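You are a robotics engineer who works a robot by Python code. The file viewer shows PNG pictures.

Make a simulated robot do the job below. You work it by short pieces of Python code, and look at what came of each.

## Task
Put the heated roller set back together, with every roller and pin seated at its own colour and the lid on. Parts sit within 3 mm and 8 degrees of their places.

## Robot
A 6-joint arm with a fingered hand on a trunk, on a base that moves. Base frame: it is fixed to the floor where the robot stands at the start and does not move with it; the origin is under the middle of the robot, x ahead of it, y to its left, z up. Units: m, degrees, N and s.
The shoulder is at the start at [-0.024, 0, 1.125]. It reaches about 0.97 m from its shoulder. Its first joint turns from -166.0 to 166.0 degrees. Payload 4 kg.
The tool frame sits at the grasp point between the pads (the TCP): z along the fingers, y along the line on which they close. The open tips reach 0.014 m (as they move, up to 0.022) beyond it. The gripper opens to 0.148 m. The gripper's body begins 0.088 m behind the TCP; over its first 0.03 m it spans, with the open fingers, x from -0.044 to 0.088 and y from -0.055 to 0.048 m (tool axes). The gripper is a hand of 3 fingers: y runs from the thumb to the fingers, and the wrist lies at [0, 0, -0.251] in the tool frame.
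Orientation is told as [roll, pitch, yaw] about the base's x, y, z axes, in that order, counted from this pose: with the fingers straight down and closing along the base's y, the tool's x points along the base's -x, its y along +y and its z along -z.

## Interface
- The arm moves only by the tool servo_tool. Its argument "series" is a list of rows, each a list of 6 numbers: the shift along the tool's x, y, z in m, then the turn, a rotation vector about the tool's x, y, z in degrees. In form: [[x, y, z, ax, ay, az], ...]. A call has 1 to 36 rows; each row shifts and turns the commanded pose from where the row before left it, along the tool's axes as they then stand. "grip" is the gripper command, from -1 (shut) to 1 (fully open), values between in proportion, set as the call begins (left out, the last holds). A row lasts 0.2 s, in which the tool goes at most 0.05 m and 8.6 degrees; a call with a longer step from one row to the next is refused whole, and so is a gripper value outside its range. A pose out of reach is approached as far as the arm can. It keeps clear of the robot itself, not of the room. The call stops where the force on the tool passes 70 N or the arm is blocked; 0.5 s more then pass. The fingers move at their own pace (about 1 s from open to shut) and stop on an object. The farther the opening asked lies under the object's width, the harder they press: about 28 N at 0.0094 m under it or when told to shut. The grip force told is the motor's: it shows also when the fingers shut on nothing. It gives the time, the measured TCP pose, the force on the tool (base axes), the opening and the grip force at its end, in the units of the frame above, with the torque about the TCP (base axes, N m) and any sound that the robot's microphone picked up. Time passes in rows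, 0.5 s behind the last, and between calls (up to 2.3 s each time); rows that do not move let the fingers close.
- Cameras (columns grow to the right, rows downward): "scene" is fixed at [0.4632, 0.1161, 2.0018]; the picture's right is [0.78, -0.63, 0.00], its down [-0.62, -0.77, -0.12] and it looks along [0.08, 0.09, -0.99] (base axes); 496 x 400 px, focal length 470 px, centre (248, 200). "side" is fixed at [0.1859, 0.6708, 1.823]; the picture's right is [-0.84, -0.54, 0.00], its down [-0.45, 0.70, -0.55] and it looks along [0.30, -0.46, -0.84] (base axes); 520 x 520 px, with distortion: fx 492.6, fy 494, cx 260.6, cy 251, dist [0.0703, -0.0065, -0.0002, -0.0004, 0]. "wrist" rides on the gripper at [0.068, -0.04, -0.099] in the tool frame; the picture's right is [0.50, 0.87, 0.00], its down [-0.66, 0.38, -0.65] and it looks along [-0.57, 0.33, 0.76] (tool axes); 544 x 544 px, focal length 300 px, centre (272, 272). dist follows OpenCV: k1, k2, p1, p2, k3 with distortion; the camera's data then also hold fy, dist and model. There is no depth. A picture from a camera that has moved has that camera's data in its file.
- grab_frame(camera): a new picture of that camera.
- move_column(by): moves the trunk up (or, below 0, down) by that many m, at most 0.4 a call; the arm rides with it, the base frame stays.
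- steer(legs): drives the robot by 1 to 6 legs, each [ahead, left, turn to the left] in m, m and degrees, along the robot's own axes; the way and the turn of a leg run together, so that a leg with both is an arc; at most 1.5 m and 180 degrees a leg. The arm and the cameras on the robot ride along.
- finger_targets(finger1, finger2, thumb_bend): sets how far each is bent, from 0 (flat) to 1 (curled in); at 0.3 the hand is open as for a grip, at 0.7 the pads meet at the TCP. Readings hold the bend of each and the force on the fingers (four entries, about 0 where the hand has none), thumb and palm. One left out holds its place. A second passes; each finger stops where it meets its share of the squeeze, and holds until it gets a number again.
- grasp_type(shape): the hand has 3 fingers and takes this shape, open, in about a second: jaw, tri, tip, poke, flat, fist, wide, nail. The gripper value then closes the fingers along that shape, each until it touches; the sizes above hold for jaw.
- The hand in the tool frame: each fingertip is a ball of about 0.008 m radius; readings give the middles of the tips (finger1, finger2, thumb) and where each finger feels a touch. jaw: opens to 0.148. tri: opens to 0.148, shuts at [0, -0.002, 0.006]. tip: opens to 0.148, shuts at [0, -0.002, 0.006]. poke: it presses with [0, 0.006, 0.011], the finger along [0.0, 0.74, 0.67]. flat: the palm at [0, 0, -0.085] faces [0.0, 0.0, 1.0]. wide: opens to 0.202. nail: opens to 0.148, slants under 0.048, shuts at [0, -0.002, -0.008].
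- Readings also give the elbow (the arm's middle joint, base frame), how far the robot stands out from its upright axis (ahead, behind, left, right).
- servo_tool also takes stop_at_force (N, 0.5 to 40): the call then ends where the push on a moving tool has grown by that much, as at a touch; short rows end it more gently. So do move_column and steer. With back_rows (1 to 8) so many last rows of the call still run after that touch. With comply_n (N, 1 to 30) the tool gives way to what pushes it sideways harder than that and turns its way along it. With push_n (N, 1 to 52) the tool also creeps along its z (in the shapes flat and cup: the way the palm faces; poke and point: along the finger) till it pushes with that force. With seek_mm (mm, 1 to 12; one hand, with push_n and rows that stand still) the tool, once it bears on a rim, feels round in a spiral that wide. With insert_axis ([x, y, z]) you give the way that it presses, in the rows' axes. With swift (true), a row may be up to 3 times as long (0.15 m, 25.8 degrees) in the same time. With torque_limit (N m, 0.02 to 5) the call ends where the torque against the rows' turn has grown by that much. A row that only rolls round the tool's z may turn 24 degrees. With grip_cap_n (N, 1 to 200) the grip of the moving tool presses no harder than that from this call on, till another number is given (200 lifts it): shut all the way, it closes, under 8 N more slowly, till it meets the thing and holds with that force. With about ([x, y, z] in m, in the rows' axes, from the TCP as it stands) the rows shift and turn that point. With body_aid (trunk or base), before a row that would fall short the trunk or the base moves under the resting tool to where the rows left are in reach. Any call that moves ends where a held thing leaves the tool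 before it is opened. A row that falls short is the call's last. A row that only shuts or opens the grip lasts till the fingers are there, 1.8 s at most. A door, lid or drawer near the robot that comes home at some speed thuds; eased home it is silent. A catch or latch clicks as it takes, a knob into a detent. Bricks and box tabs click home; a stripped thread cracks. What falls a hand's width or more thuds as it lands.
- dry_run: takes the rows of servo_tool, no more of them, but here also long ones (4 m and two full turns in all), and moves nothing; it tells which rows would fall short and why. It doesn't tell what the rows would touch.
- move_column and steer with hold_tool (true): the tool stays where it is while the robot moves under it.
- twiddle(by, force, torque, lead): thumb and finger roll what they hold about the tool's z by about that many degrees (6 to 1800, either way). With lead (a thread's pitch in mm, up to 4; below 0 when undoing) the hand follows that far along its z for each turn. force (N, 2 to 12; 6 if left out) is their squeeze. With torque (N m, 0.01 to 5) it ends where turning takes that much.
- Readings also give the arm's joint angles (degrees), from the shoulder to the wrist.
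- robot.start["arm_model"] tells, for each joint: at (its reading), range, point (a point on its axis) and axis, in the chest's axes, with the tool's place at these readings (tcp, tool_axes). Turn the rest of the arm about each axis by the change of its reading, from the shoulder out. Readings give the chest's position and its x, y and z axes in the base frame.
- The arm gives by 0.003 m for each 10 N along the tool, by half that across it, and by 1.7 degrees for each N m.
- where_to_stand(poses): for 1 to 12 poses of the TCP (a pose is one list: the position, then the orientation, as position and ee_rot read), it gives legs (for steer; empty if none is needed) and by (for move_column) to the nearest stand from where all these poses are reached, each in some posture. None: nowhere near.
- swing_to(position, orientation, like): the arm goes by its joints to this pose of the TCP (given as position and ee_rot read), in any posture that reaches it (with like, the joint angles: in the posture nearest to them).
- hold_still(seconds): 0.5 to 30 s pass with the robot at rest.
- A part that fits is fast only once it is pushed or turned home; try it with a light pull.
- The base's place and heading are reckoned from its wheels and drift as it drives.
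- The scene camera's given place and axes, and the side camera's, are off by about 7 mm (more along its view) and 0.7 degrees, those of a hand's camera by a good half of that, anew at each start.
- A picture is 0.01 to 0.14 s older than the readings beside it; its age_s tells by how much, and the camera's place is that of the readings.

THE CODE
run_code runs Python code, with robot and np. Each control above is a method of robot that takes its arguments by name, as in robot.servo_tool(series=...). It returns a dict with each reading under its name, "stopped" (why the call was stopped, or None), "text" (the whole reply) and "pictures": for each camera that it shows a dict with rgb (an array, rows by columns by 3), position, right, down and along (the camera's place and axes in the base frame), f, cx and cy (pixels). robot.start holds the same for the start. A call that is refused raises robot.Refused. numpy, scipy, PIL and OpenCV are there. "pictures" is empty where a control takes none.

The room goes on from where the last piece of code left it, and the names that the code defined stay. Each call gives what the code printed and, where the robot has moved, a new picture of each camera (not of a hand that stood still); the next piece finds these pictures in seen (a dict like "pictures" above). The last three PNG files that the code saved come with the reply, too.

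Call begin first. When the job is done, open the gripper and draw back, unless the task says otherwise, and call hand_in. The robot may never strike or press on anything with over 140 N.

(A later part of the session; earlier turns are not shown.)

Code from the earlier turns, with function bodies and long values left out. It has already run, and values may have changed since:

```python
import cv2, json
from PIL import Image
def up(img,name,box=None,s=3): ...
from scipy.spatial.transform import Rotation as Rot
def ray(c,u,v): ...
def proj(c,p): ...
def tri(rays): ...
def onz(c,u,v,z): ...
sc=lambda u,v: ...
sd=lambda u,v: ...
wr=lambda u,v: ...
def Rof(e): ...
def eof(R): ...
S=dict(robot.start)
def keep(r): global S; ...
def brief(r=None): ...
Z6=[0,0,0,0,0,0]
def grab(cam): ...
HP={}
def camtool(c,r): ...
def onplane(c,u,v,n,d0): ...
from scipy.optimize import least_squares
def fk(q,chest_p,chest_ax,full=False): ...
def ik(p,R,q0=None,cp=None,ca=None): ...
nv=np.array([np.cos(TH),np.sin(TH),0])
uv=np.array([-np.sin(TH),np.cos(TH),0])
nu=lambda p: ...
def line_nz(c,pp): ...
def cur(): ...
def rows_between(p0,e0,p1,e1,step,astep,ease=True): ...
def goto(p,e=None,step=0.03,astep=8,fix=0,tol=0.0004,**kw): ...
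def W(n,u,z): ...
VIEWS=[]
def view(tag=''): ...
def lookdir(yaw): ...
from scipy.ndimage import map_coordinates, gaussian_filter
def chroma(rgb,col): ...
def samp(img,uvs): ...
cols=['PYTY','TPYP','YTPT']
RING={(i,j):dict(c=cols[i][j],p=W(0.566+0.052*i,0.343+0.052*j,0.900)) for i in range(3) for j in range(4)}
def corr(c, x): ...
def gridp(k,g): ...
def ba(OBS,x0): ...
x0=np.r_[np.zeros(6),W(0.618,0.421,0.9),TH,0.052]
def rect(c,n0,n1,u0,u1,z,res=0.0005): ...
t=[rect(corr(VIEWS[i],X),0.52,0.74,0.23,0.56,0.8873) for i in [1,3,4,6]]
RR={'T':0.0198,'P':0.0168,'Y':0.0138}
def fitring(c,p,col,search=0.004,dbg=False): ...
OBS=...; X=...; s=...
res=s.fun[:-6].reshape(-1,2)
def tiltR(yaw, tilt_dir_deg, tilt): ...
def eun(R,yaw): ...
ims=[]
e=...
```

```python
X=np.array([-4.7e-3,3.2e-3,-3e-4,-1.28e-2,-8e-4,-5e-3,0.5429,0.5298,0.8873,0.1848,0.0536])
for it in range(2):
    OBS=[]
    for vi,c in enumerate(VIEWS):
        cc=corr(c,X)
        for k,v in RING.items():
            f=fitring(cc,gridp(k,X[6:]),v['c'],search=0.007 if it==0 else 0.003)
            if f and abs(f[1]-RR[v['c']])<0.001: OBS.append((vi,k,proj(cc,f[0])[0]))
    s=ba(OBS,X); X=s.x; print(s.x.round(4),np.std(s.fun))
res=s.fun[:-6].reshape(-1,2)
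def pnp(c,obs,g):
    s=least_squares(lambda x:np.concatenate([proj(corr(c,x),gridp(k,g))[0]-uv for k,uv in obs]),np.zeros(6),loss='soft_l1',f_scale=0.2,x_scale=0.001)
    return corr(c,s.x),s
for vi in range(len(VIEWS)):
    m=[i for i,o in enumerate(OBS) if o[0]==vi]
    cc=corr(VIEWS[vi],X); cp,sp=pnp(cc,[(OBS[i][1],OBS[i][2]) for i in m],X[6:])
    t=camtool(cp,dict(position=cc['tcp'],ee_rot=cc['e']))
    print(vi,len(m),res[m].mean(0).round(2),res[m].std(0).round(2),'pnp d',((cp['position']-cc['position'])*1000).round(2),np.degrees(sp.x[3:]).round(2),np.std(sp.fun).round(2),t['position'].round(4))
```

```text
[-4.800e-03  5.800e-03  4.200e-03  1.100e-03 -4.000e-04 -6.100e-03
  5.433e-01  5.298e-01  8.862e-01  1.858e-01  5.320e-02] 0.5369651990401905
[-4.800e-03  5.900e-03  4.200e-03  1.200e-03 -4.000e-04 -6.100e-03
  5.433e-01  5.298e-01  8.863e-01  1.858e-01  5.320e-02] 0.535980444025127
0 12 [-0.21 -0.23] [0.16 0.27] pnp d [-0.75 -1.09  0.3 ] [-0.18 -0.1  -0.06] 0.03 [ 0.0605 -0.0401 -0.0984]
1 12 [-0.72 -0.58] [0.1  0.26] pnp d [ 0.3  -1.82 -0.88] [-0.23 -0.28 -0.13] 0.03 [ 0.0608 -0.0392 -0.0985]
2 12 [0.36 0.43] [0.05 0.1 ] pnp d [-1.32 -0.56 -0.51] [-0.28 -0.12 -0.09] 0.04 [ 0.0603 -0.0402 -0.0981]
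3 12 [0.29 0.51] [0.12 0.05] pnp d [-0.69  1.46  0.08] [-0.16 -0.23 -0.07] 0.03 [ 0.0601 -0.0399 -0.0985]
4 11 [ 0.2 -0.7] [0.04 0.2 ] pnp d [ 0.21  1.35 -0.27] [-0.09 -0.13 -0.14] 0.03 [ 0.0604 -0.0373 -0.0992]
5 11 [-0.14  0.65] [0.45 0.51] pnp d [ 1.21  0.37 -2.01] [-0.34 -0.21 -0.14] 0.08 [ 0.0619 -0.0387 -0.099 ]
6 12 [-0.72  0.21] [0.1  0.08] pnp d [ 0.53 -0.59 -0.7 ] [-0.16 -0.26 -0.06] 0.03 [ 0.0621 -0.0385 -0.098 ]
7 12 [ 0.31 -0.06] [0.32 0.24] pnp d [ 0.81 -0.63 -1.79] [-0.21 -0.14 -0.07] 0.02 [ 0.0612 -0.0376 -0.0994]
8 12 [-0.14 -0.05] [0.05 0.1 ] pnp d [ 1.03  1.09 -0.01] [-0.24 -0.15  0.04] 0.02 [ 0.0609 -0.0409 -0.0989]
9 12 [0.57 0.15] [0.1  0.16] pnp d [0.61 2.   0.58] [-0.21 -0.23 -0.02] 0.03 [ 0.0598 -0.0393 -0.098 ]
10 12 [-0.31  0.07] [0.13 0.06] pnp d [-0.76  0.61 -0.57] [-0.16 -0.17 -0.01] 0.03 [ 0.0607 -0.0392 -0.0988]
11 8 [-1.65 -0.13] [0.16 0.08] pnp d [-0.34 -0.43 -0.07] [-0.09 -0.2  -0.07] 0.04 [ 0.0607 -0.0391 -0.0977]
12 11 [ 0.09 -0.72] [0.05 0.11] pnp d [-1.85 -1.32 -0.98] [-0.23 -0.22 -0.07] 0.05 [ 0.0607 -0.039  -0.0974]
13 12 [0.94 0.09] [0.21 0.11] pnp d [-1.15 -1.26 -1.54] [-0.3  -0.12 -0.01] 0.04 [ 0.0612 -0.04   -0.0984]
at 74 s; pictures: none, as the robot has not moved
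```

```python
def A_of(c):
    A=np.stack([c['right'],c['down'],c['along']],1); U,_,Vt=np.linalg.svd(A); return U@Vt
def mkcam(p,A): return dict(position=np.array(p),right=A[:,0],down=A[:,1],along=A[:,2],f=300.,cx=272.,cy=272.)
PN=[]
for vi in range(len(VIEWS)):
    m=[i for i,o in enumerate(OBS) if o[0]==vi]
    cp,sp=pnp(corr(VIEWS[vi],X),[(OBS[i][1],OBS[i][2]) for i in m],X[6:])
    Rg=Rot.from_euler('z',X[9]).as_matrix()
    PN.append((Rg.T@(cp['position']-X[6:9])/X[10],Rg.T@A_of(cp)))
cts=[camtool(c,dict(position=c['tcp'],ee_rot=c['e'])) for c in VIEWS]
Mg_p=np.mean([t['position'] for t in cts],0); Mg_R=Rot.from_matrix([A_of(t) for t in cts]).mean().as_matrix()
print('given mount',Mg_p,np.std([t['position'] for t in cts],0))
def he(x,ret=False):
    Rg=Rot.from_euler('zyx',[x[3],x[4],x[5]]).as_matrix(); Mp=x[7:10]; MR=Mg_R@Rot.from_rotvec(x[10:13]).as_matrix()
    Gp=x[13:16];GR=Mg_R@Rot.from_rotvec(x[16:19]).as_matrix()
    out=[]
    for c,(t,A) in zip(VIEWS,PN):
        pc=x[:3]+Rg@t*x[6];Ac=Rg@A
        Rt=Ac@MR.T; pt=pc-Rt@Mp
        out.append(np.r_[(c['tcp']-pt)*1000,Rot.from_matrix(Rof(c['e'])@Rt.T).as_rotvec(degrees=True),(c['position']-pt-Rt@Gp)*1000,Rot.from_matrix(A_of(c)@(Rt@GR).T).as_rotvec(degrees=True)])
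    out=np.array(out)
    if ret: return out
    return (out/np.repeat([0.6,0.15,0.5,0.07],3)).ravel()
x0=np.r_[X[6:9],X[9],0,0,X[10],Mg_p,0,0,0,Mg_p,0,0,0]
s=least_squares(he,x0,x_scale=0.001); H=s.x
np.set_printoptions(suppress=True,linewidth=200)
print(H.round(5)); print('sd',np.sqrt(np.diag(np.linalg.inv(s.jac.T@s.jac))).round(5))
o=he(H,True); print(o.round(2)); print(o.std(0).round(2))
```

```text
given mount [ 0.06811841 -0.03902172 -0.09845053] [0.00088147 0.00095909 0.00092699]
[ 0.5431   0.52963  0.888    0.18695 -0.00067 -0.00004  0.0528   0.05996 -0.03871 -0.09801 -0.00257 -0.00297 -0.00817  0.06812 -0.03902 -0.09845  0.       0.       0.     ]
sd [0.00014 0.00028 0.00132 0.00124 0.0003  0.00029 0.00027 0.0005  0.00039 0.00047 0.00071 0.00098 0.00121 0.00022 0.00022 0.00022 0.00077 0.00077 0.00077]
[[-0.47  0.74  0.18  0.04 -0.1   0.13 -0.13  0.73 -0.97  0.01 -0.05 -0.05]
 [ 0.08 -0.23  0.04  0.1   0.    0.07 -0.29  0.12  0.15 -0.07  0.11  0.01]
 [-0.67  0.39  0.49  0.1  -0.1  -0.    0.23 -0.2  -0.13 -0.08  0.02 -0.07]
 [-0.24  0.65 -0.06 -0.01  0.04 -0.04 -0.14 -0.81 -0.68  0.04 -0.01  0.02]
 [-1.55 -0.16 -0.64 -0.01 -0.04 -0.06  0.31 -0.2  -0.37 -0.09 -0.04 -0.09]
 [-0.82 -0.37 -0.69  0.11 -0.03 -0.1   0.42 -0.16  1.35  0.1  -0.06 -0.04]
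 [-0.65  0.64  0.44 -0.03  0.    0.02  0.85 -0.6  -0.05 -0.05  0.08  0.05]
 [ 0.39  1.35 -0.54 -0.17 -0.1   0.09  0.31 -0.03  0.79  0.04  0.04 -0.03]
 [ 1.07 -1.   -0.92  0.1   0.08  0.08  0.4  -0.48 -0.32  0.04  0.07  0.09]
 [ 0.21  0.7   0.74 -0.02  0.05  0.09 -0.37 -0.62 -0.86  0.03 -0.    0.05]
 [ 0.03 -0.08 -0.33  0.13 -0.05 -0.1  -0.38 -0.09  0.29  0.   -0.02  0.05]
 [-0.09 -0.21  0.72 -0.    0.07  0.01 -0.48  0.53 -0.75  0.02 -0.06  0.04]
 [ 0.15 -0.25  1.02 -0.    0.07 -0.09  0.62  0.25  0.64 -0.    0.09  0.01]
 [-0.27  0.22  0.06  0.   -0.04 -0.15  0.6  -0.11  0.57 -0.07 -0.08 -0.03]]
[0.6  0.59 0.58 0.08 0.06 0.08 0.42 0.42 0.67 0.06 0.06 0.05]
at 74 s; pictures: none, as the robot has not moved
```

```python
def setH(H):
    global GO,GR_,PITCH,Mp,MR,Gp,GRm
    GO=H[:3].copy();GR_=Rot.from_euler('z',H[3]).as_matrix();PITCH=H[6];Mp=H[7:10].copy();MR=Mg_R@Rot.from_rotvec(H[10:13]).as_matrix();Gp=H[13:16].copy();GRm=Mg_R@Rot.from_rotvec(H[16:19]).as_matrix()
setH(H)
def G(x,y,z=0.): return GO+GR_@np.array([x,y,z])
def toG(p): return GR_.T@(np.array(p)-GO)
def toolpose(c):
    R1=Rof(c['e']);R2=A_of(c)@GRm.T
    R=Rot.from_matrix([R1,R2]).mean(weights=[0.4,0.6]).as_matrix()
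    return 0.38*c['tcp']+0.62*(np.array(c['position'])-R@Gp),R
def cam_from(p,R,rgb=None):
    c=mkcam(p+R@Mp,R@MR); c['rgb']=rgb; return c
def truecam(c): return cam_from(*toolpose(c),c['rgb'])
CT=mkcam(Mp,MR)
def draw(img,uvs,s,col=(255,0,0),box=(0,0),r=2):
    for u,v in np.atleast_2d(uvs): cv2.circle(img,(int(round((u-box[0])*s-0.5)),int(round((v-box[1])*s-0.5))),r,col,-1)
def sphere_outline(c,p,r):
    d=p-c['position'];D=np.linalg.norm(d);d=d/D;a=np.cross(d,[0.3,0.5,0.1]);a/=np.linalg.norm(a);b=np.cross(d,a)
    t=np.linspace(0,2*np.pi,40);return proj(c,p-d*r*r/D+r*np.sqrt(1-r*r/D/D)*(np.outer(np.cos(t),a)+np.outer(np.sin(t),b)))
t=[]
for g in [-0.45,-0.85]:
    im=cv2.resize(HP['jaw',g][0]['rgb'][160:360,160:400],None,fx=3,fy=3,interpolation=cv2.INTER_CUBIC)
    for p in HP['jaw',g][2]['fingertips']: draw(im,sphere_outline(CT,np.array(p),0.008),3,box=(160,160),r=1)
    t.append(im)
Image.fromarray(np.hstack(t)).save('a.png')
PC=[]
for c,(t,A) in zip(VIEWS,PN):
    cc=mkcam(GO+GR_@t*PITCH,GR_@A);cc['rgb']=c['rgb'];PC.append(cc)
def rectG(c,x0,x1,y0,y1,z,res=0.0005):
    xs=np.arange(x1-res/2,x0,-res);ys=np.arange(y1-res/2,y0,-res)
    N,U=np.meshgrid(xs,ys,indexing='ij'); pts=np.stack([N,U,0*N+z],-1).reshape(-1,3)@GR_.T+GO
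    m=proj(c,pts).reshape(len(xs),len(ys),2).astype(np.float32)-0.5
    return cv2.remap(c['rgb'],m[...,0],m[...,1],cv2.INTER_CUBIC)
Image.fromarray(np.hstack([rectG(PC[i],-0.09,0.09,-0.175,-0.105,0.02,0.00025) for i in [1,2,3,6,12,13]])).save('b.png')
```

```text
at 74 s; pictures: a.png, b.png
```

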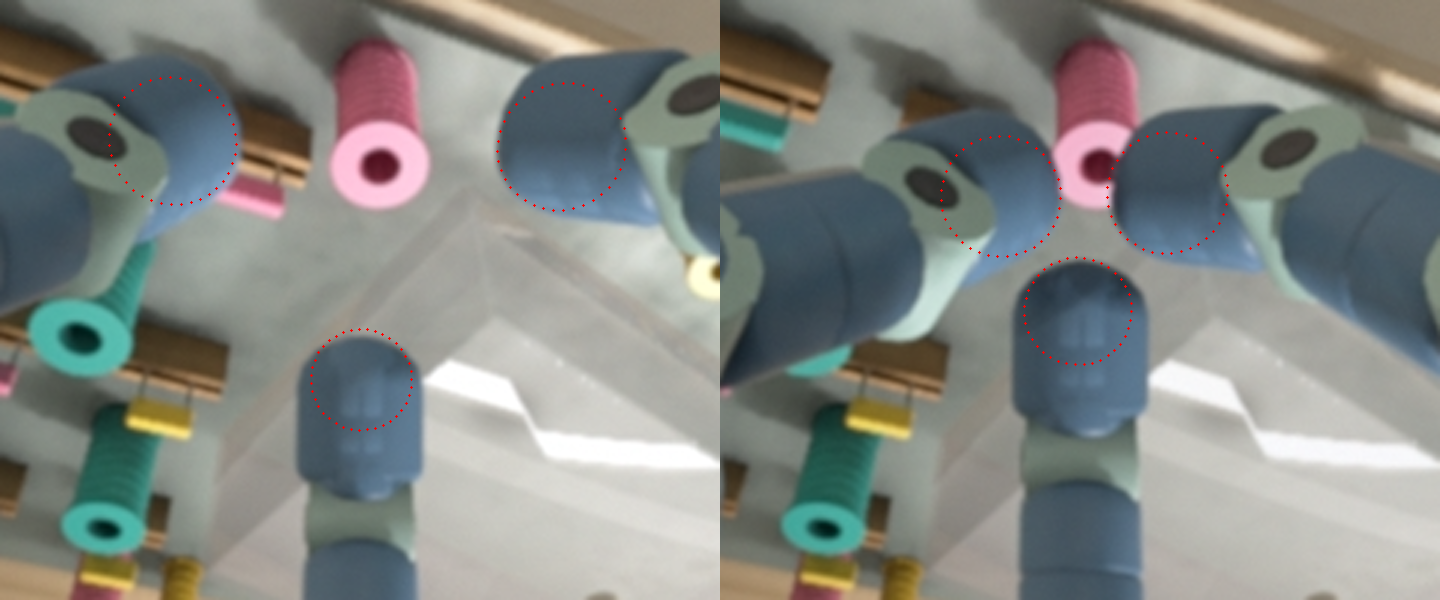

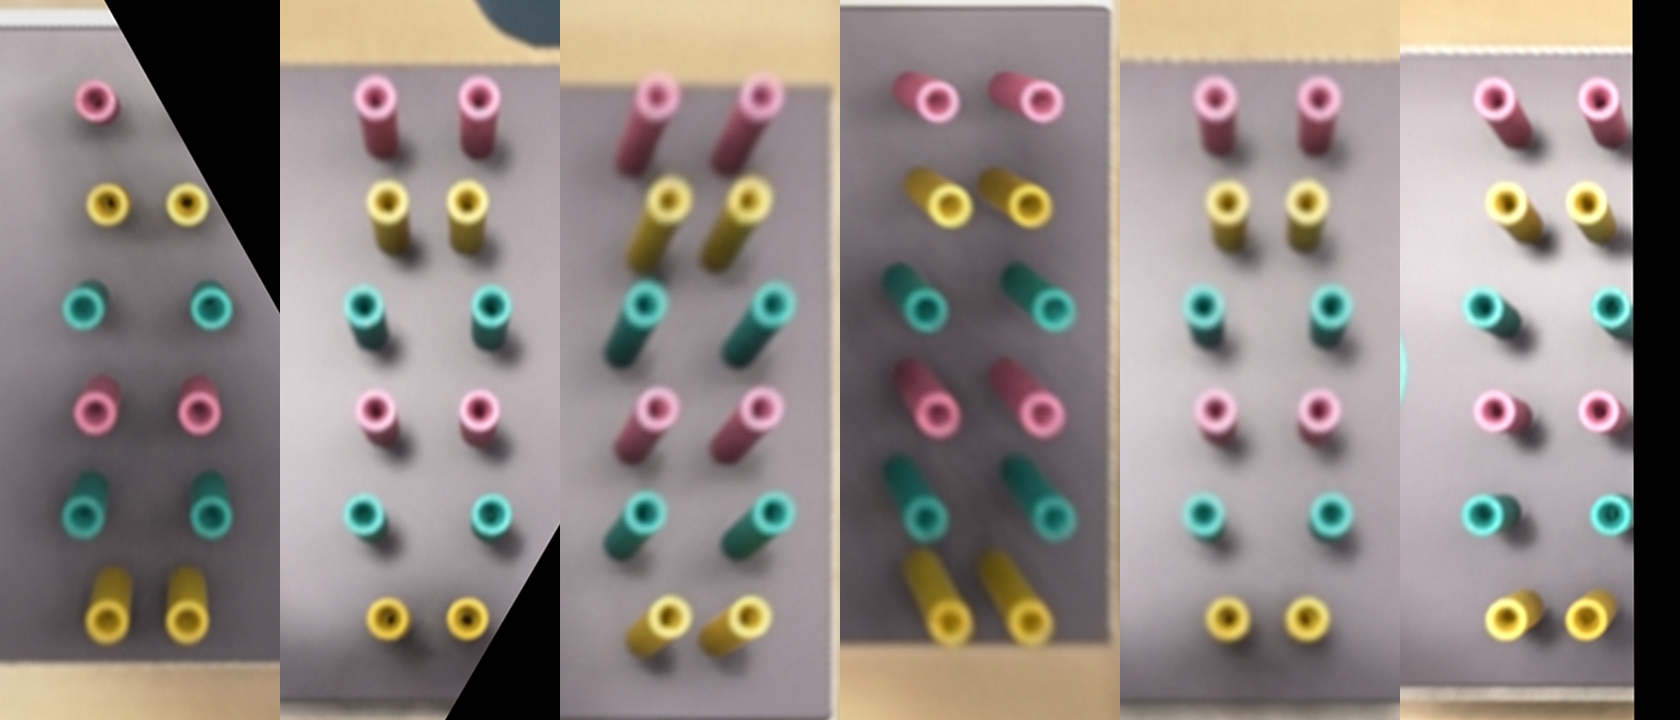

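```python
class K: pass
K.p,_R=toolpose(VIEWS[-1]); K.e=eun(_R,70); K.P=0.36**2; K.Pr=0.05**2; K.log=[]
def fuse(p,R,sp,sr):
    g=K.P/(K.P+sp*sp); gr=K.Pr/(K.Pr+sr*sr)
    d=p-K.p; dr=Rot.from_matrix(R@Rof(K.e).T).as_rotvec()
    K.inn=(d*1000,np.degrees(dr))
    if np.linalg.norm(d)>0.0035: g=0.9; print('big innovation',(d*1000).round(1))
    if np.degrees(np.linalg.norm(dr))>0.7: gr=0.9; print('big rot innovation',np.degrees(dr).round(2))
    K.p=K.p+g*d; K.e=eun(Rot.from_rotvec(gr*dr).as_matrix()@Rof(K.e),K.e[2]); K.P*=1-g; K.Pr*=1-gr
def resync():
    K.p=np.array(S['position'],float);K.e=eun(Rof(S['ee_rot']),K.e[2]);K.P=0.6**2;K.Pr=0.08**2
def go(p=None,e=None,step=0.03,astep=8,free=True,pad=0,**kw):
    p=K.p.copy() if p is None else np.array(p,float)
    if e is None: e=K.e.copy()
    if np.isscalar(e): e=[0,0,e]
    e=np.array(e,float); p0,e0=K.p.copy(),K.e.copy()
    rows=rows_between(p0,e0,p,e,step,astep)+[Z6]*pad
    for i in range(0,len(rows),36):
        r=keep(robot.servo_tool(series=rows[i:i+36],**kw))
        if r['stopped']:
            K.e=e0+(e-e0)*min(1,(i+18)/len(rows)); resync(); print('STOP',r['stopped']); return r
    m=min(1,np.linalg.norm(p-p0)/0.1+np.abs(e-e0).max()/60)
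    K.p,K.e=p,e; K.P+=0.3**2*m; K.Pr+=0.04**2*m; K.fresh=m>0.02
    if free and K.fresh: fuse(np.array(r['position']),Rof(r['ee_rot']),0.6,0.08); K.log.append(K.inn)
    return r
def look(tag='',free=True):
    c=view(tag)
    if free and getattr(K,'fresh',False):
        R=A_of(c)@GRm.T; fuse(np.array(c['position'])-Rof(K.e)@Gp,R,0.5,0.06); K.fresh=False
    cc=cam_from(K.p,Rof(K.e),c['rgb']) if free else truecam(c)
    cc['tp']=K.p.copy();cc['tR']=Rof(K.e);cc['raw']=c
    return cc
def dry(p,e):
    if np.isscalar(e): e=[0,0,e]
    return robot.dry_run(series=rows_between(K.p,K.e,np.array(p,float),np.array(e,float),0.06,15,False))['text']
go(W(0.58,0.30,1.06),20.)
TV=[]
for n,u,z,yaw in [(0.50,0.12,1.04,-20),(0.50,-0.08,1.04,-20),(0.50,-0.21,1.03,-20),(0.60,-0.21,1.03,-20),(0.70,-0.20,1.03,-20),(0.70,-0.02,1.04,-20)]:
    go(W(n,u,z),float(yaw)); TV.append(look('tray')); print(K.log[-1][0].round(1),K.inn[0].round(1),K.inn[1].round(2),S['wrist_force'])
Image.fromarray(np.vstack([np.hstack([c['rgb'] for c in TV[:3]]),np.hstack([c['rgb'] for c in TV[3:6]])])).save('a.png')
```

```text
[ 0.2  0.5 -0.8] [-1.3  0.7 -0.5] [0.14 0.14 0.16] [0.1, 0.8, -0.3]
[ 0.8 -0.1 -0.7] [ 0.6 -1.1 -0. ] [-0.03 -0.07  0.08] [-0.6, 0.0, 1.0]
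[ 0.5 -2.2 -0.6] [-0.2 -0.5  0.3] [-0.01 -0.1   0.11] [0.2, -0.5, 0.1]
[-0.3  0.7  0. ] [-0.3  0.4  0.7] [-0.01  0.04 -0.01] [-0.6, 1.0, -0.4]
[ 0.3 -0.5  1.2] [-0.7 -0.4  1.1] [-0.11  0.02 -0.05] [0.4, 0.6, 0.2]
[-0.2  0.  -0.2] [ 1.2  0.2 -0.3] [-0.09 -0.02 -0.06] [-0.1, -0.8, 0.7]
at 89 s; pictures: scene, wrist, side, a.png
```

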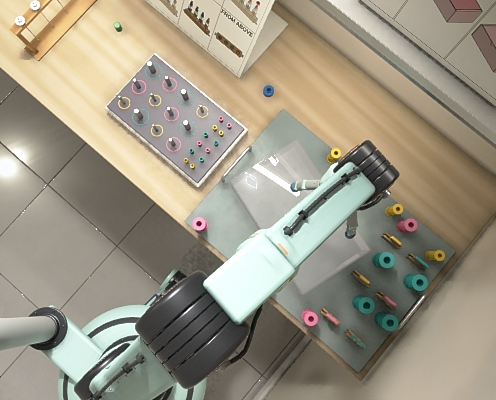

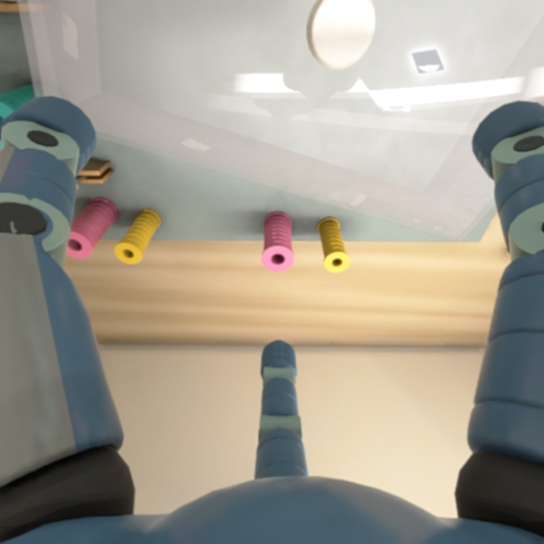

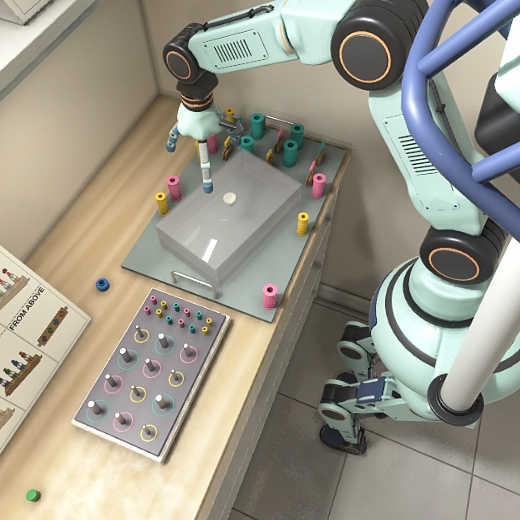

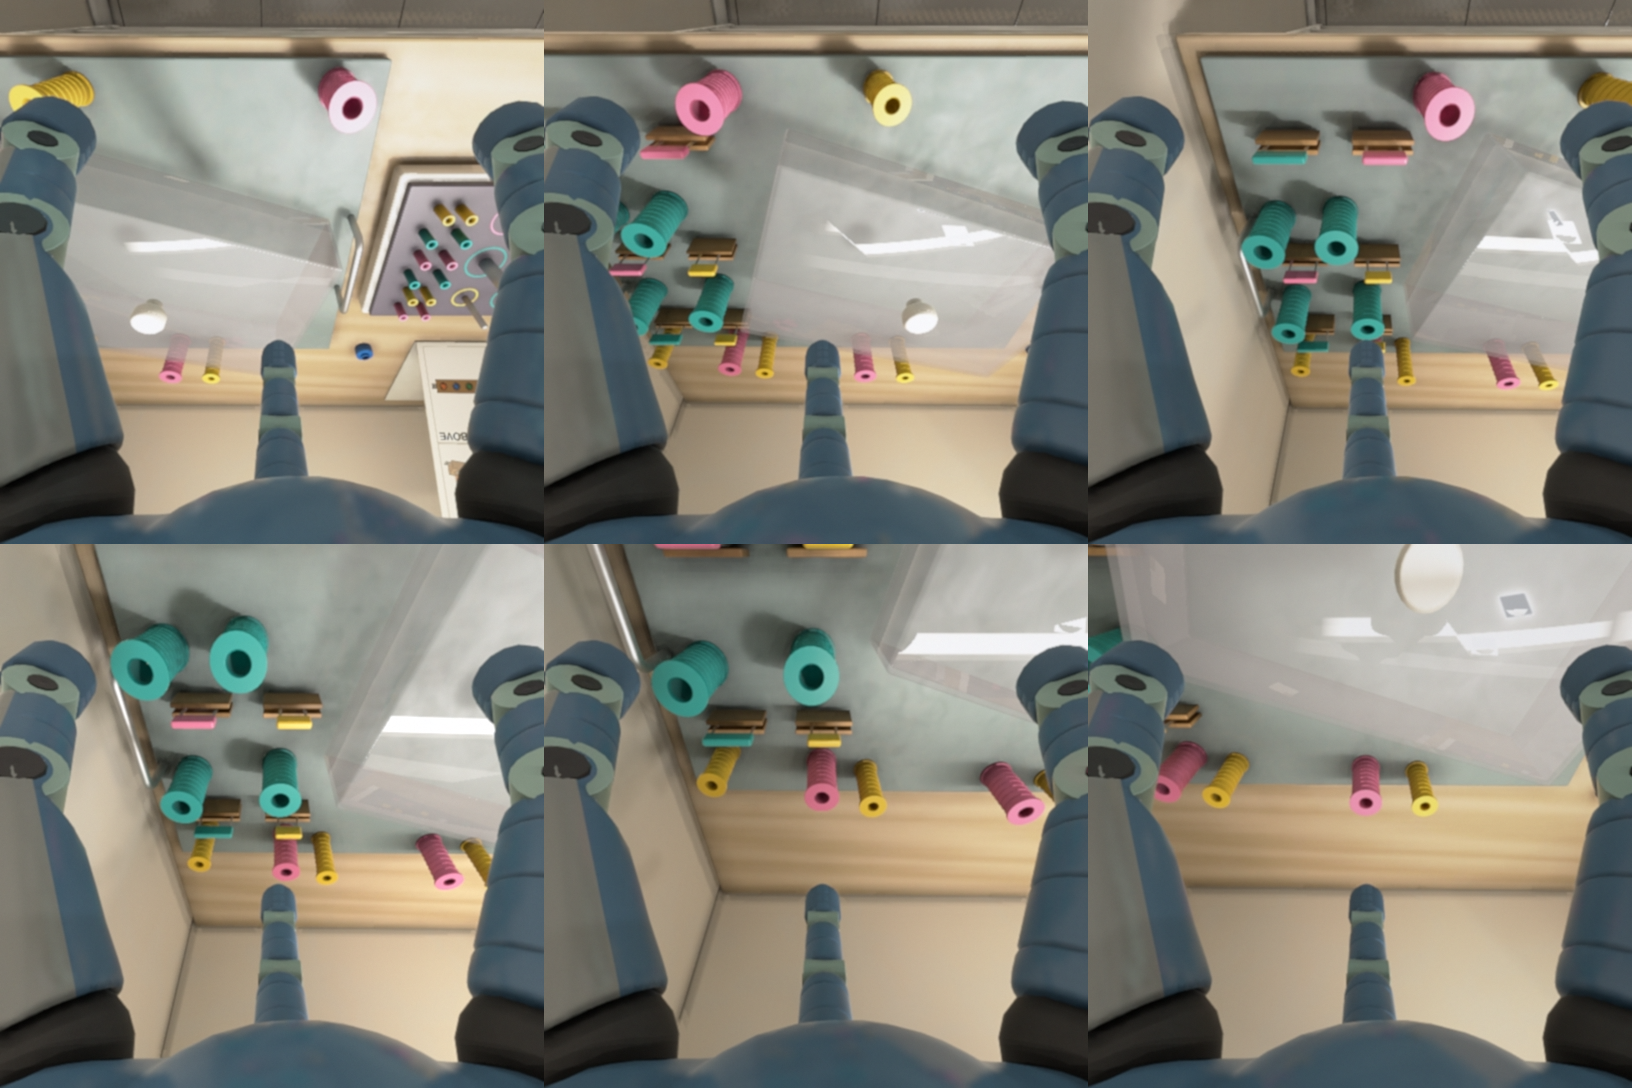

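```python
for n,u,z,yaw in [(0.76,-0.03,1.03,-110),(0.74,-0.2,1.03,-110),(0.62,-0.21,1.03,-110),(0.52,-0.2,1.03,-110),(0.6,-0.21,1.03,-200),(0.75,-0.21,1.03,-200)]:
    go(W(n,u,z),float(yaw)); TV.append(look('tray')); print(K.log[-1][0].round(1),K.inn[0].round(1),K.inn[1].round(2),S['wrist_force'])
Image.fromarray(np.vstack([np.hstack([c['rgb'] for c in TV[6:9]]),np.hstack([c['rgb'] for c in TV[9:12]])])).save('a.png')
```

```text
[ 0.6 -0.5 -0.2] [ 2.4  1.1 -0.5] [ 0.06  0.2  -0.23] [0.1, -0.3, 0.3]
[-0.9 -1.7 -1.2] [ 0.1  0.1 -0.7] [-0.01  0.06 -0.14] [0.1, -0.2, 0.0]
[-0.7  0.3 -0.7] [ 0.5  0.9 -0.4] [-0.03  0.01 -0.18] [-0.1, 0.4, -0.8]
[-0.6 -0.7  0.7] [-0.2 -0.4  0.5] [-0.01 -0.04 -0.02] [-0.1, -0.8, -0.4]
[ 0.7 -0.3 -1.2] [ 0.9  1.  -0.9] [-0.01  0.13  0.18] [0.5, -0.3, 0.8]
[-0.6  1.2 -0.3] [1.3 1.  0.8] [ 0.06 -0.14 -0.24] [-0.2, 0.6, 0.4]
at 104 s; pictures: scene, wrist, side, a.png
```

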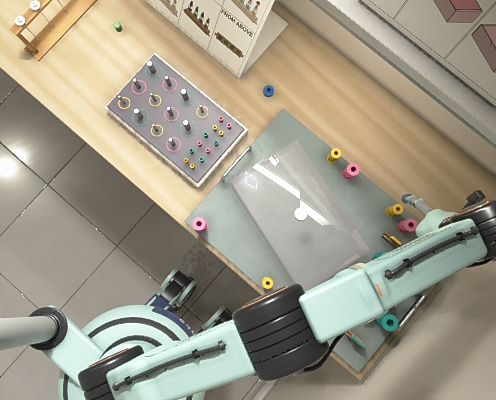

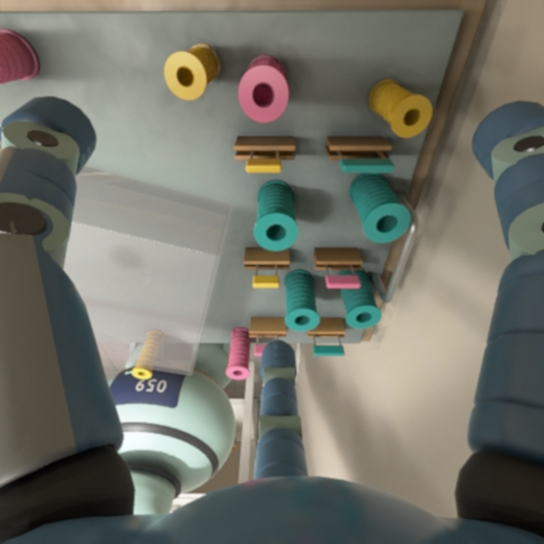

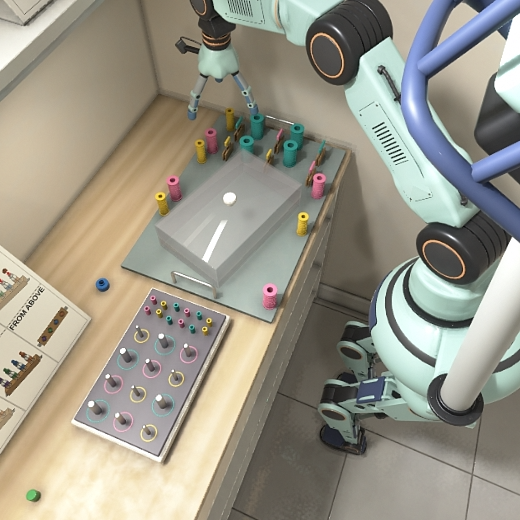

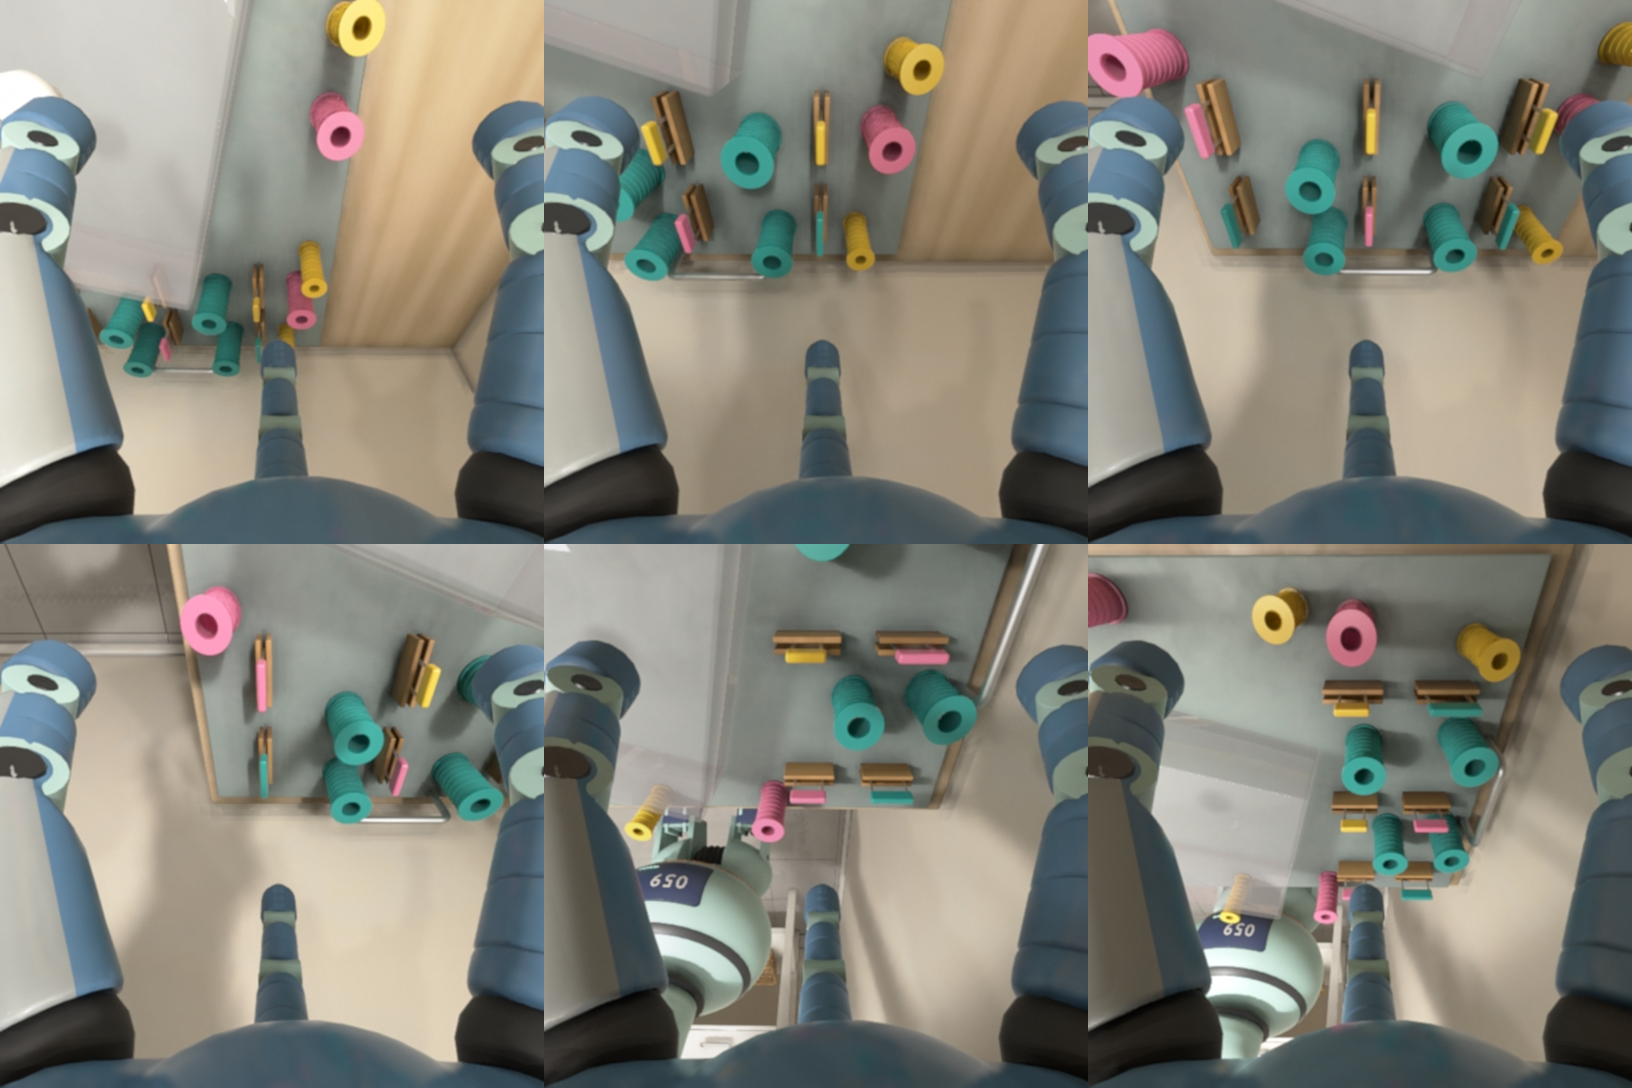

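```python
def basis(ax):
    ax=ax/np.linalg.norm(ax); a=np.cross(ax,[1,0,0] if abs(ax[0])<0.9 else [0,1,0]);a/=np.linalg.norm(a);return a,np.cross(ax,a)
def fitcirc(c,p,R,sign,search=0.004,win=0.002,ax=np.array([0,0,1.]),img=None,minok=30,thr=8):
    # edge of a circle; sign=+1: brighter outside
    g=img if img is not None else c['rgb'].astype(float).mean(-1)
    e1,e2=basis(ax); a=np.linspace(0,2*np.pi,72,endpoint=False); dirs=np.outer(np.cos(a),e1)+np.outer(np.sin(a),e2)
    uvc=proj(c,p)[0]
    if not(10<uvc[0]<c['rgb'].shape[1]-10 and 10<uvc[1]<480): return None
    if search>0:
        gg=np.arange(-search,search+1e-6,0.0007); Gd=np.array([x*e1+y*e2 for x in gg for y in gg])
        def val(rad): return samp(g,proj(c,(p+Gd[:,None]+rad*dirs[None,::2]).reshape(-1,3))).reshape(len(Gd),-1)
        sc_=np.clip(sign*(val(R+0.0012)-val(R-0.0012)),-30,50).mean(1); p=p+Gd[sc_.argmax()]
    for it in range(2):
        rs=np.arange(-win,win+1e-6,0.0001)+R
        v=samp(g,proj(c,(p+rs[None,:,None]*dirs[:,None,:]).reshape(-1,3))).reshape(len(a),-1)
        d=sign*gaussian_filter(v,(0,2),order=(0,1),mode='nearest'); pk=d.max(1)
        con=sign*(v[:,-1]-v[:,0]); ok=(con>thr)&(d.argmax(1)>2)&(d.argmax(1)<len(rs)-3)
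        if ok.sum()<minok: return None
        w=np.clip(d-0.4*pk[:,None],0,None); rr=(w*rs).sum(1)/(w.sum(1)+1e-9)
        q=np.stack([rr*np.cos(a),rr*np.sin(a)],-1)[ok]*1000
        s=least_squares(lambda x:np.linalg.norm(q-x[:2],axis=1)-x[2],[0,0,R*1000],loss='cauchy',f_scale=0.15)
        p=p+(s.x[0]*e1+s.x[1]*e2)/1000;R=s.x[2]/1000
    return p,R,int(ok.sum()),float(np.median(np.abs(s.fun)))
HR={'T':0.0075,'P':0.006,'Y':0.0048};OR={'T':0.0175,'P':0.0145,'Y':0.0118}
R0nu={'P1':(0.4649,0.166),'Y1':(0.4654,-0.038),'P2':(0.4683,-0.1624),'T1':(0.5706,-0.2367),'T2':(0.5756,-0.3009),'T3':(0.6784,-0.2092),'T4':(0.6868,-0.297),'Y2':(0.7927,0.0336),'P3':(0.7892,-0.0209),'Y3':(0.7849,-0.1559),'P4':(0.7753,-0.2015),'Y4':(0.7637,-0.2937)}
t=[rect(TV[i],0.42,0.85,-0.37,-0.05,0.92,0.0006) for i in [2,3,11]]
for im in t:
    for k,(n,u) in R0nu.items(): cv2.circle(im,(int((-0.05-u)/0.0006),int((0.85-n)/0.0006)),3,(255,0,0),-1)
Image.fromarray(np.hstack(t)).save('a.png')
```

```text
at 104 s; pictures: a.png
```

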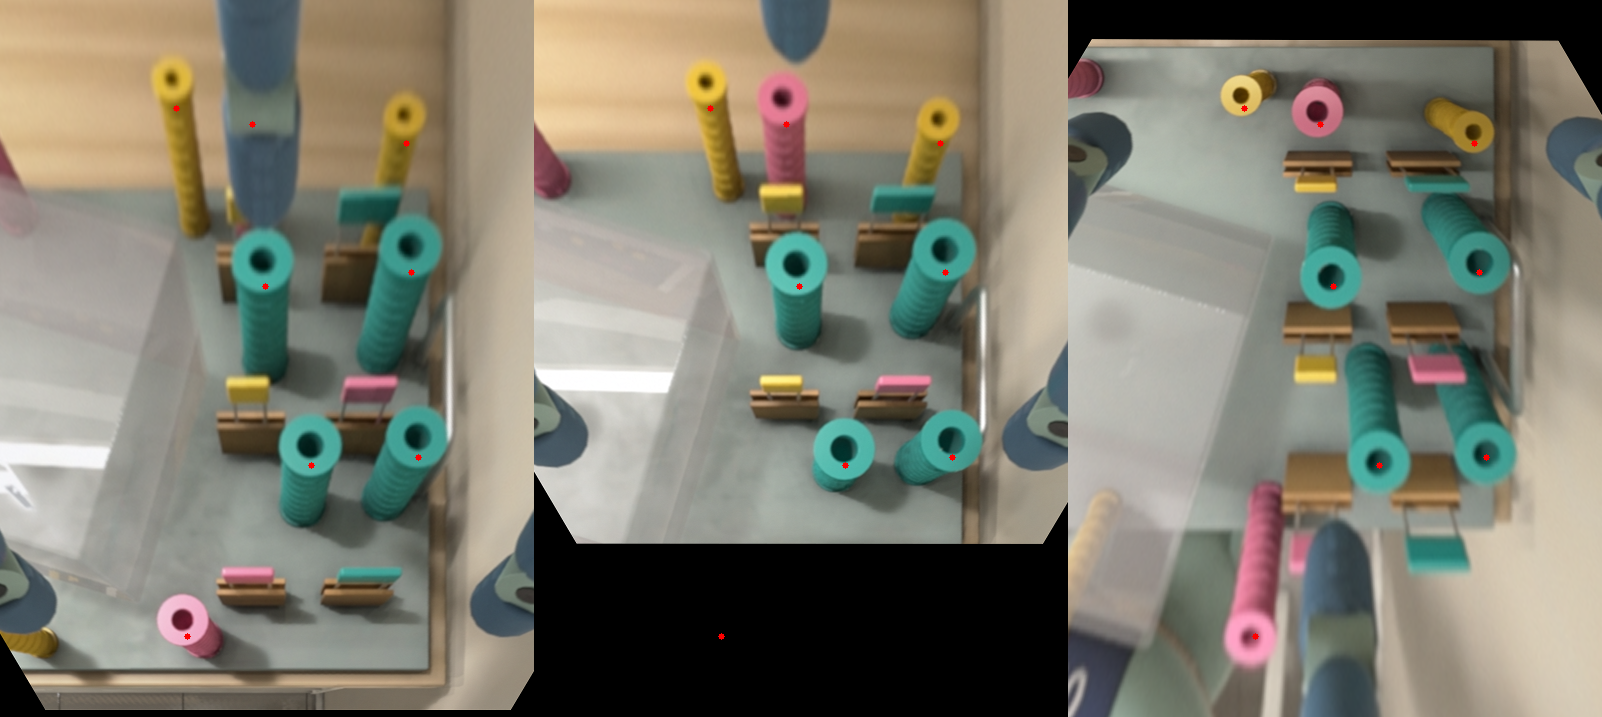

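```python
ROL={}
for k,(n,u) in R0nu.items():
    p=W(n+0.008,u+0.002,0.925); col=k[0]
    for it in range(2):
        rays=[];rs=[];ro=[]
        for vi,c in enumerate(TV):
            if np.linalg.norm(c['position']-p)>0.33: continue
            uvc=proj(c,p)[0]
            if samp(chroma(c['rgb'],col),proj(c,p+0.5*(HR[col]+OR[col])*np.array([[1,0,0],[-1,0,0],[0,1,0],[0,-1,0]]))).mean()<0.12: continue
            f=fitcirc(c,p,HR[col],1,search=0.005 if it==0 else 0.002,minok=50,thr=15)
            if f and f[3]<0.25: rays.append(ray(c,*proj(c,f[0])[0])); rs.append(f[1])
        if len(rays)>=2: p,e=tri(rays)
        elif len(rays)==1: o,d=rays[0]; p=o+d*(0.925-o[2])/d[2]; e=[0]
    ROL[k]=p; print(k,nu(p),len(rays),np.round(np.array(e)*1000,1),np.round(np.array(rs)*1000,1))
```

```text
P1 [0.4729 0.168  0.925 ] 0 [ -7630.7 -12952.5  70867.5] []
Y1 [ 0.4745 -0.0371  0.9249] 2 [0.2 0.2] [4.6 4.2]
P2 [ 0.4771 -0.1606  0.9255] 5 [0.8 0.1 1.6 0.5 0.4] [6.2 6.2 6.4 6.3 5.8]
T1 [ 0.5794 -0.2354  0.9255] 7 [0.7 0.3 0.3 1.7 0.9 0.1 0.2] [7.7 7.6 7.9 8.  7.8 7.8 7.5]
T2 [ 0.5843 -0.2984  0.9255] 7 [0.3 0.4 0.4 1.6 1.  0.2 0. ] [7.7 7.9 7.9 7.9 7.8 7.9 7.5]
T3 [ 0.6878 -0.2078  0.9252] 7 [0.7 0.6 0.3 0.9 0.3 1.3 0.4] [7.2 7.5 7.9 7.6 7.9 7.9 7.7]
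T4 [ 0.6959 -0.2947  0.9253] 6 [0.5 0.5 0.4 1.5 1.2 0.2] [7.6 8.  7.8 7.9 7.7 7.8]
Y2 [0.8035 0.0347 0.9232] 2 [0.1 0.1] [4.2 4.8]
P3 [ 0.7998 -0.0197  0.9245] 3 [0.4 0.6 0.2] [5.9 5.8 6.3]
Y3 [ 0.7944 -0.1547  0.9247] 5 [0.3 0.7 0.8 0.4 0.8] [4.2 4.3 4.4 4.8 4.8]
P4 [ 0.785  -0.1994  0.925 ] 6 [0.4 0.6 0.9 1.  0.2 0.7] [5.6 6.  5.9 6.  6.3 6.3]
Y4 [ 0.7724 -0.2909  0.9258] 5 [0.7 0.3 0.7 1.3 0.3] [4.  4.3 4.5 4.6 4.7]
at 104 s; pictures: none, as the robot has not moved
```

```python
def rectP(c,o,ex,ey,w,h,res):
    xs=np.arange(res/2,w,res);ys=np.arange(res/2,h,res)
    Xx,Yy=np.meshgrid(xs,ys); pts=o+Xx[...,None]*ex+Yy[...,None]*ey
    m=proj(c,pts.reshape(-1,3)).reshape(len(ys),len(xs),2).astype(np.float32)-0.5
    return cv2.remap(c['rgb'],m[...,0],m[...,1],cv2.INTER_CUBIC)
ez=np.array([0,0,1.])
# pin planes from the views that look along them
for vi,px in [(7,(821-544,143)),(7,(820-544,230)),(8,(1372-1088,131)),(8,(1369-1088,225)),(9,(262,685-544)),(9,(264,775-544))]:
    print(vi,nu(onz(TV[vi],*px,0.915)))
# post tops
for k in [(1,0),(0,0),(0,1),(2,1),(1,1),(2,0),(0,2),(2,3),(1,2)]:
    col=cols[k[0]][k[1]]; p=G((k[0]-1)*PITCH,(k[1]-1.5)*PITCH,0.044); R={'T':0.0065,'P':0.005,'Y':0.0035}[col]
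    rays=[];rs=[]
    for c in PC:
        f=fitcirc(c,p,R,-1,search=0.004,minok=55,thr=30)
        if f and f[3]<0.15: rays.append(ray(c,*proj(c,f[0])[0])); rs.append(f[1])
    if len(rays)>2:
        p,e=tri(rays); print(k,col,(toG(p)*1000).round(1),np.round(np.array(e)*1000,1),np.round(np.array(rs)*1000,1))
# wall
for vi,pxs in [(7,[(700-544,262),(950-544,262)]),(8,[(1250-1088,256),(1540-1088,258)]),(9,[(250,803-544),(420,803-544)]),(2,[(1180-1088,38),(1290-1088,403)])]:
    print('wall',vi,[nu(onz(TV[vi],*px,0.86)) for px in pxs])
up(TV[8]['rgb'],'a.png',(60,40,480,300),4)
up(TV[3]['rgb'],'b.png',(60,40,400,350),4)
```

```text
7 [ 0.7381 -0.1969  0.915 ]
7 [ 0.7379 -0.2671  0.915 ]
8 [ 0.6232 -0.1986  0.915 ]
8 [ 0.6224 -0.2717  0.915 ]
9 [ 0.508  -0.1959  0.915 ]
9 [ 0.508  -0.2687  0.915 ]
(1, 0) T [  0.2 -79.2  44.7] [0.2 0.1 0.1 0.2 0.1 0.1 0.1 0.1 0.1 0.1] [5.5 5.4 5.3 5.5 5.7 5.8 5.6 5.5 5.6 5.6]
(0, 0) P [-52.7 -79.1  44.9] [0.1 0.3 0.1 0.4 0.3 0.3 0.3 0.1 0.3 0.1] [4.4 3.7 3.6 4.  4.5 4.3 3.5 3.8 3.6 4.2]
(0, 1) Y [-52.5 -26.2  44.4] [0.  0.2 0.2 0.4 0.2 0.  0.2] [2.1 2.3 2.1 2.  2.5 2.2 2.3]
(2, 1) T [ 53.  -26.3  44.5] [0.1 0.1 0.1 0.1 0.1 0.1 0.1 0.2 0.1 0.1 0.1] [5.6 5.5 5.5 5.5 5.4 5.5 5.5 5.5 5.6 5.5 5.6]
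(1, 1) P [  0.2 -26.3  44.6] [0.  0.1 0.  0.1 0.1 0.2 0.1 0.1 0.2 0.1 0.1 0.1] [3.8 3.9 3.9 3.9 4.2 4.1 4.  3.8 3.8 3.9 3.8 4.1]
(2, 0) Y [ 52.9 -79.1  44.6] [0.  0.  0.1 0.1 0.2 0.2 0.1 0.1 0.1 0.1 0.1 0.1] [2.3 2.2 2.3 2.  2.3 2.3 2.2 2.2 2.2 2.2 2.2 2.4]
(0, 2) T [-52.6  26.5  44.5] [0.2 0.1 0.1 0.1 0.1 0.1] [5.6 5.5 5.6 5.3 5.4 5.5]
(2, 3) T [52.9 79.2 44.5] [0.  0.1 0.2 0.1] [5.5 5.3 5.4 5.6]
(1, 2) Y [ 0.1 26.5 44.7] [0.1 0.1 0.1 0.1 0.1 0.2 0.3] [2.4 2.4 2.3 2.3 2.2 2.4 2.6]
wall 7 [array([ 0.6002, -0.3468,  0.86  ]), array([ 0.8869, -0.3454,  0.86  ])]
wall 8 [array([ 0.4896, -0.3475,  0.86  ]), array([ 0.8177, -0.3492,  0.86  ])]
wall 9 [array([ 0.489 , -0.3427,  0.86  ]), array([ 0.6824, -0.3418,  0.86  ])]
wall 2 [array([ 0.4431, -0.3437,  0.86  ]), array([ 0.9956, -0.3502,  0.86  ])]
at 104 s; pictures: a.png, b.png
```

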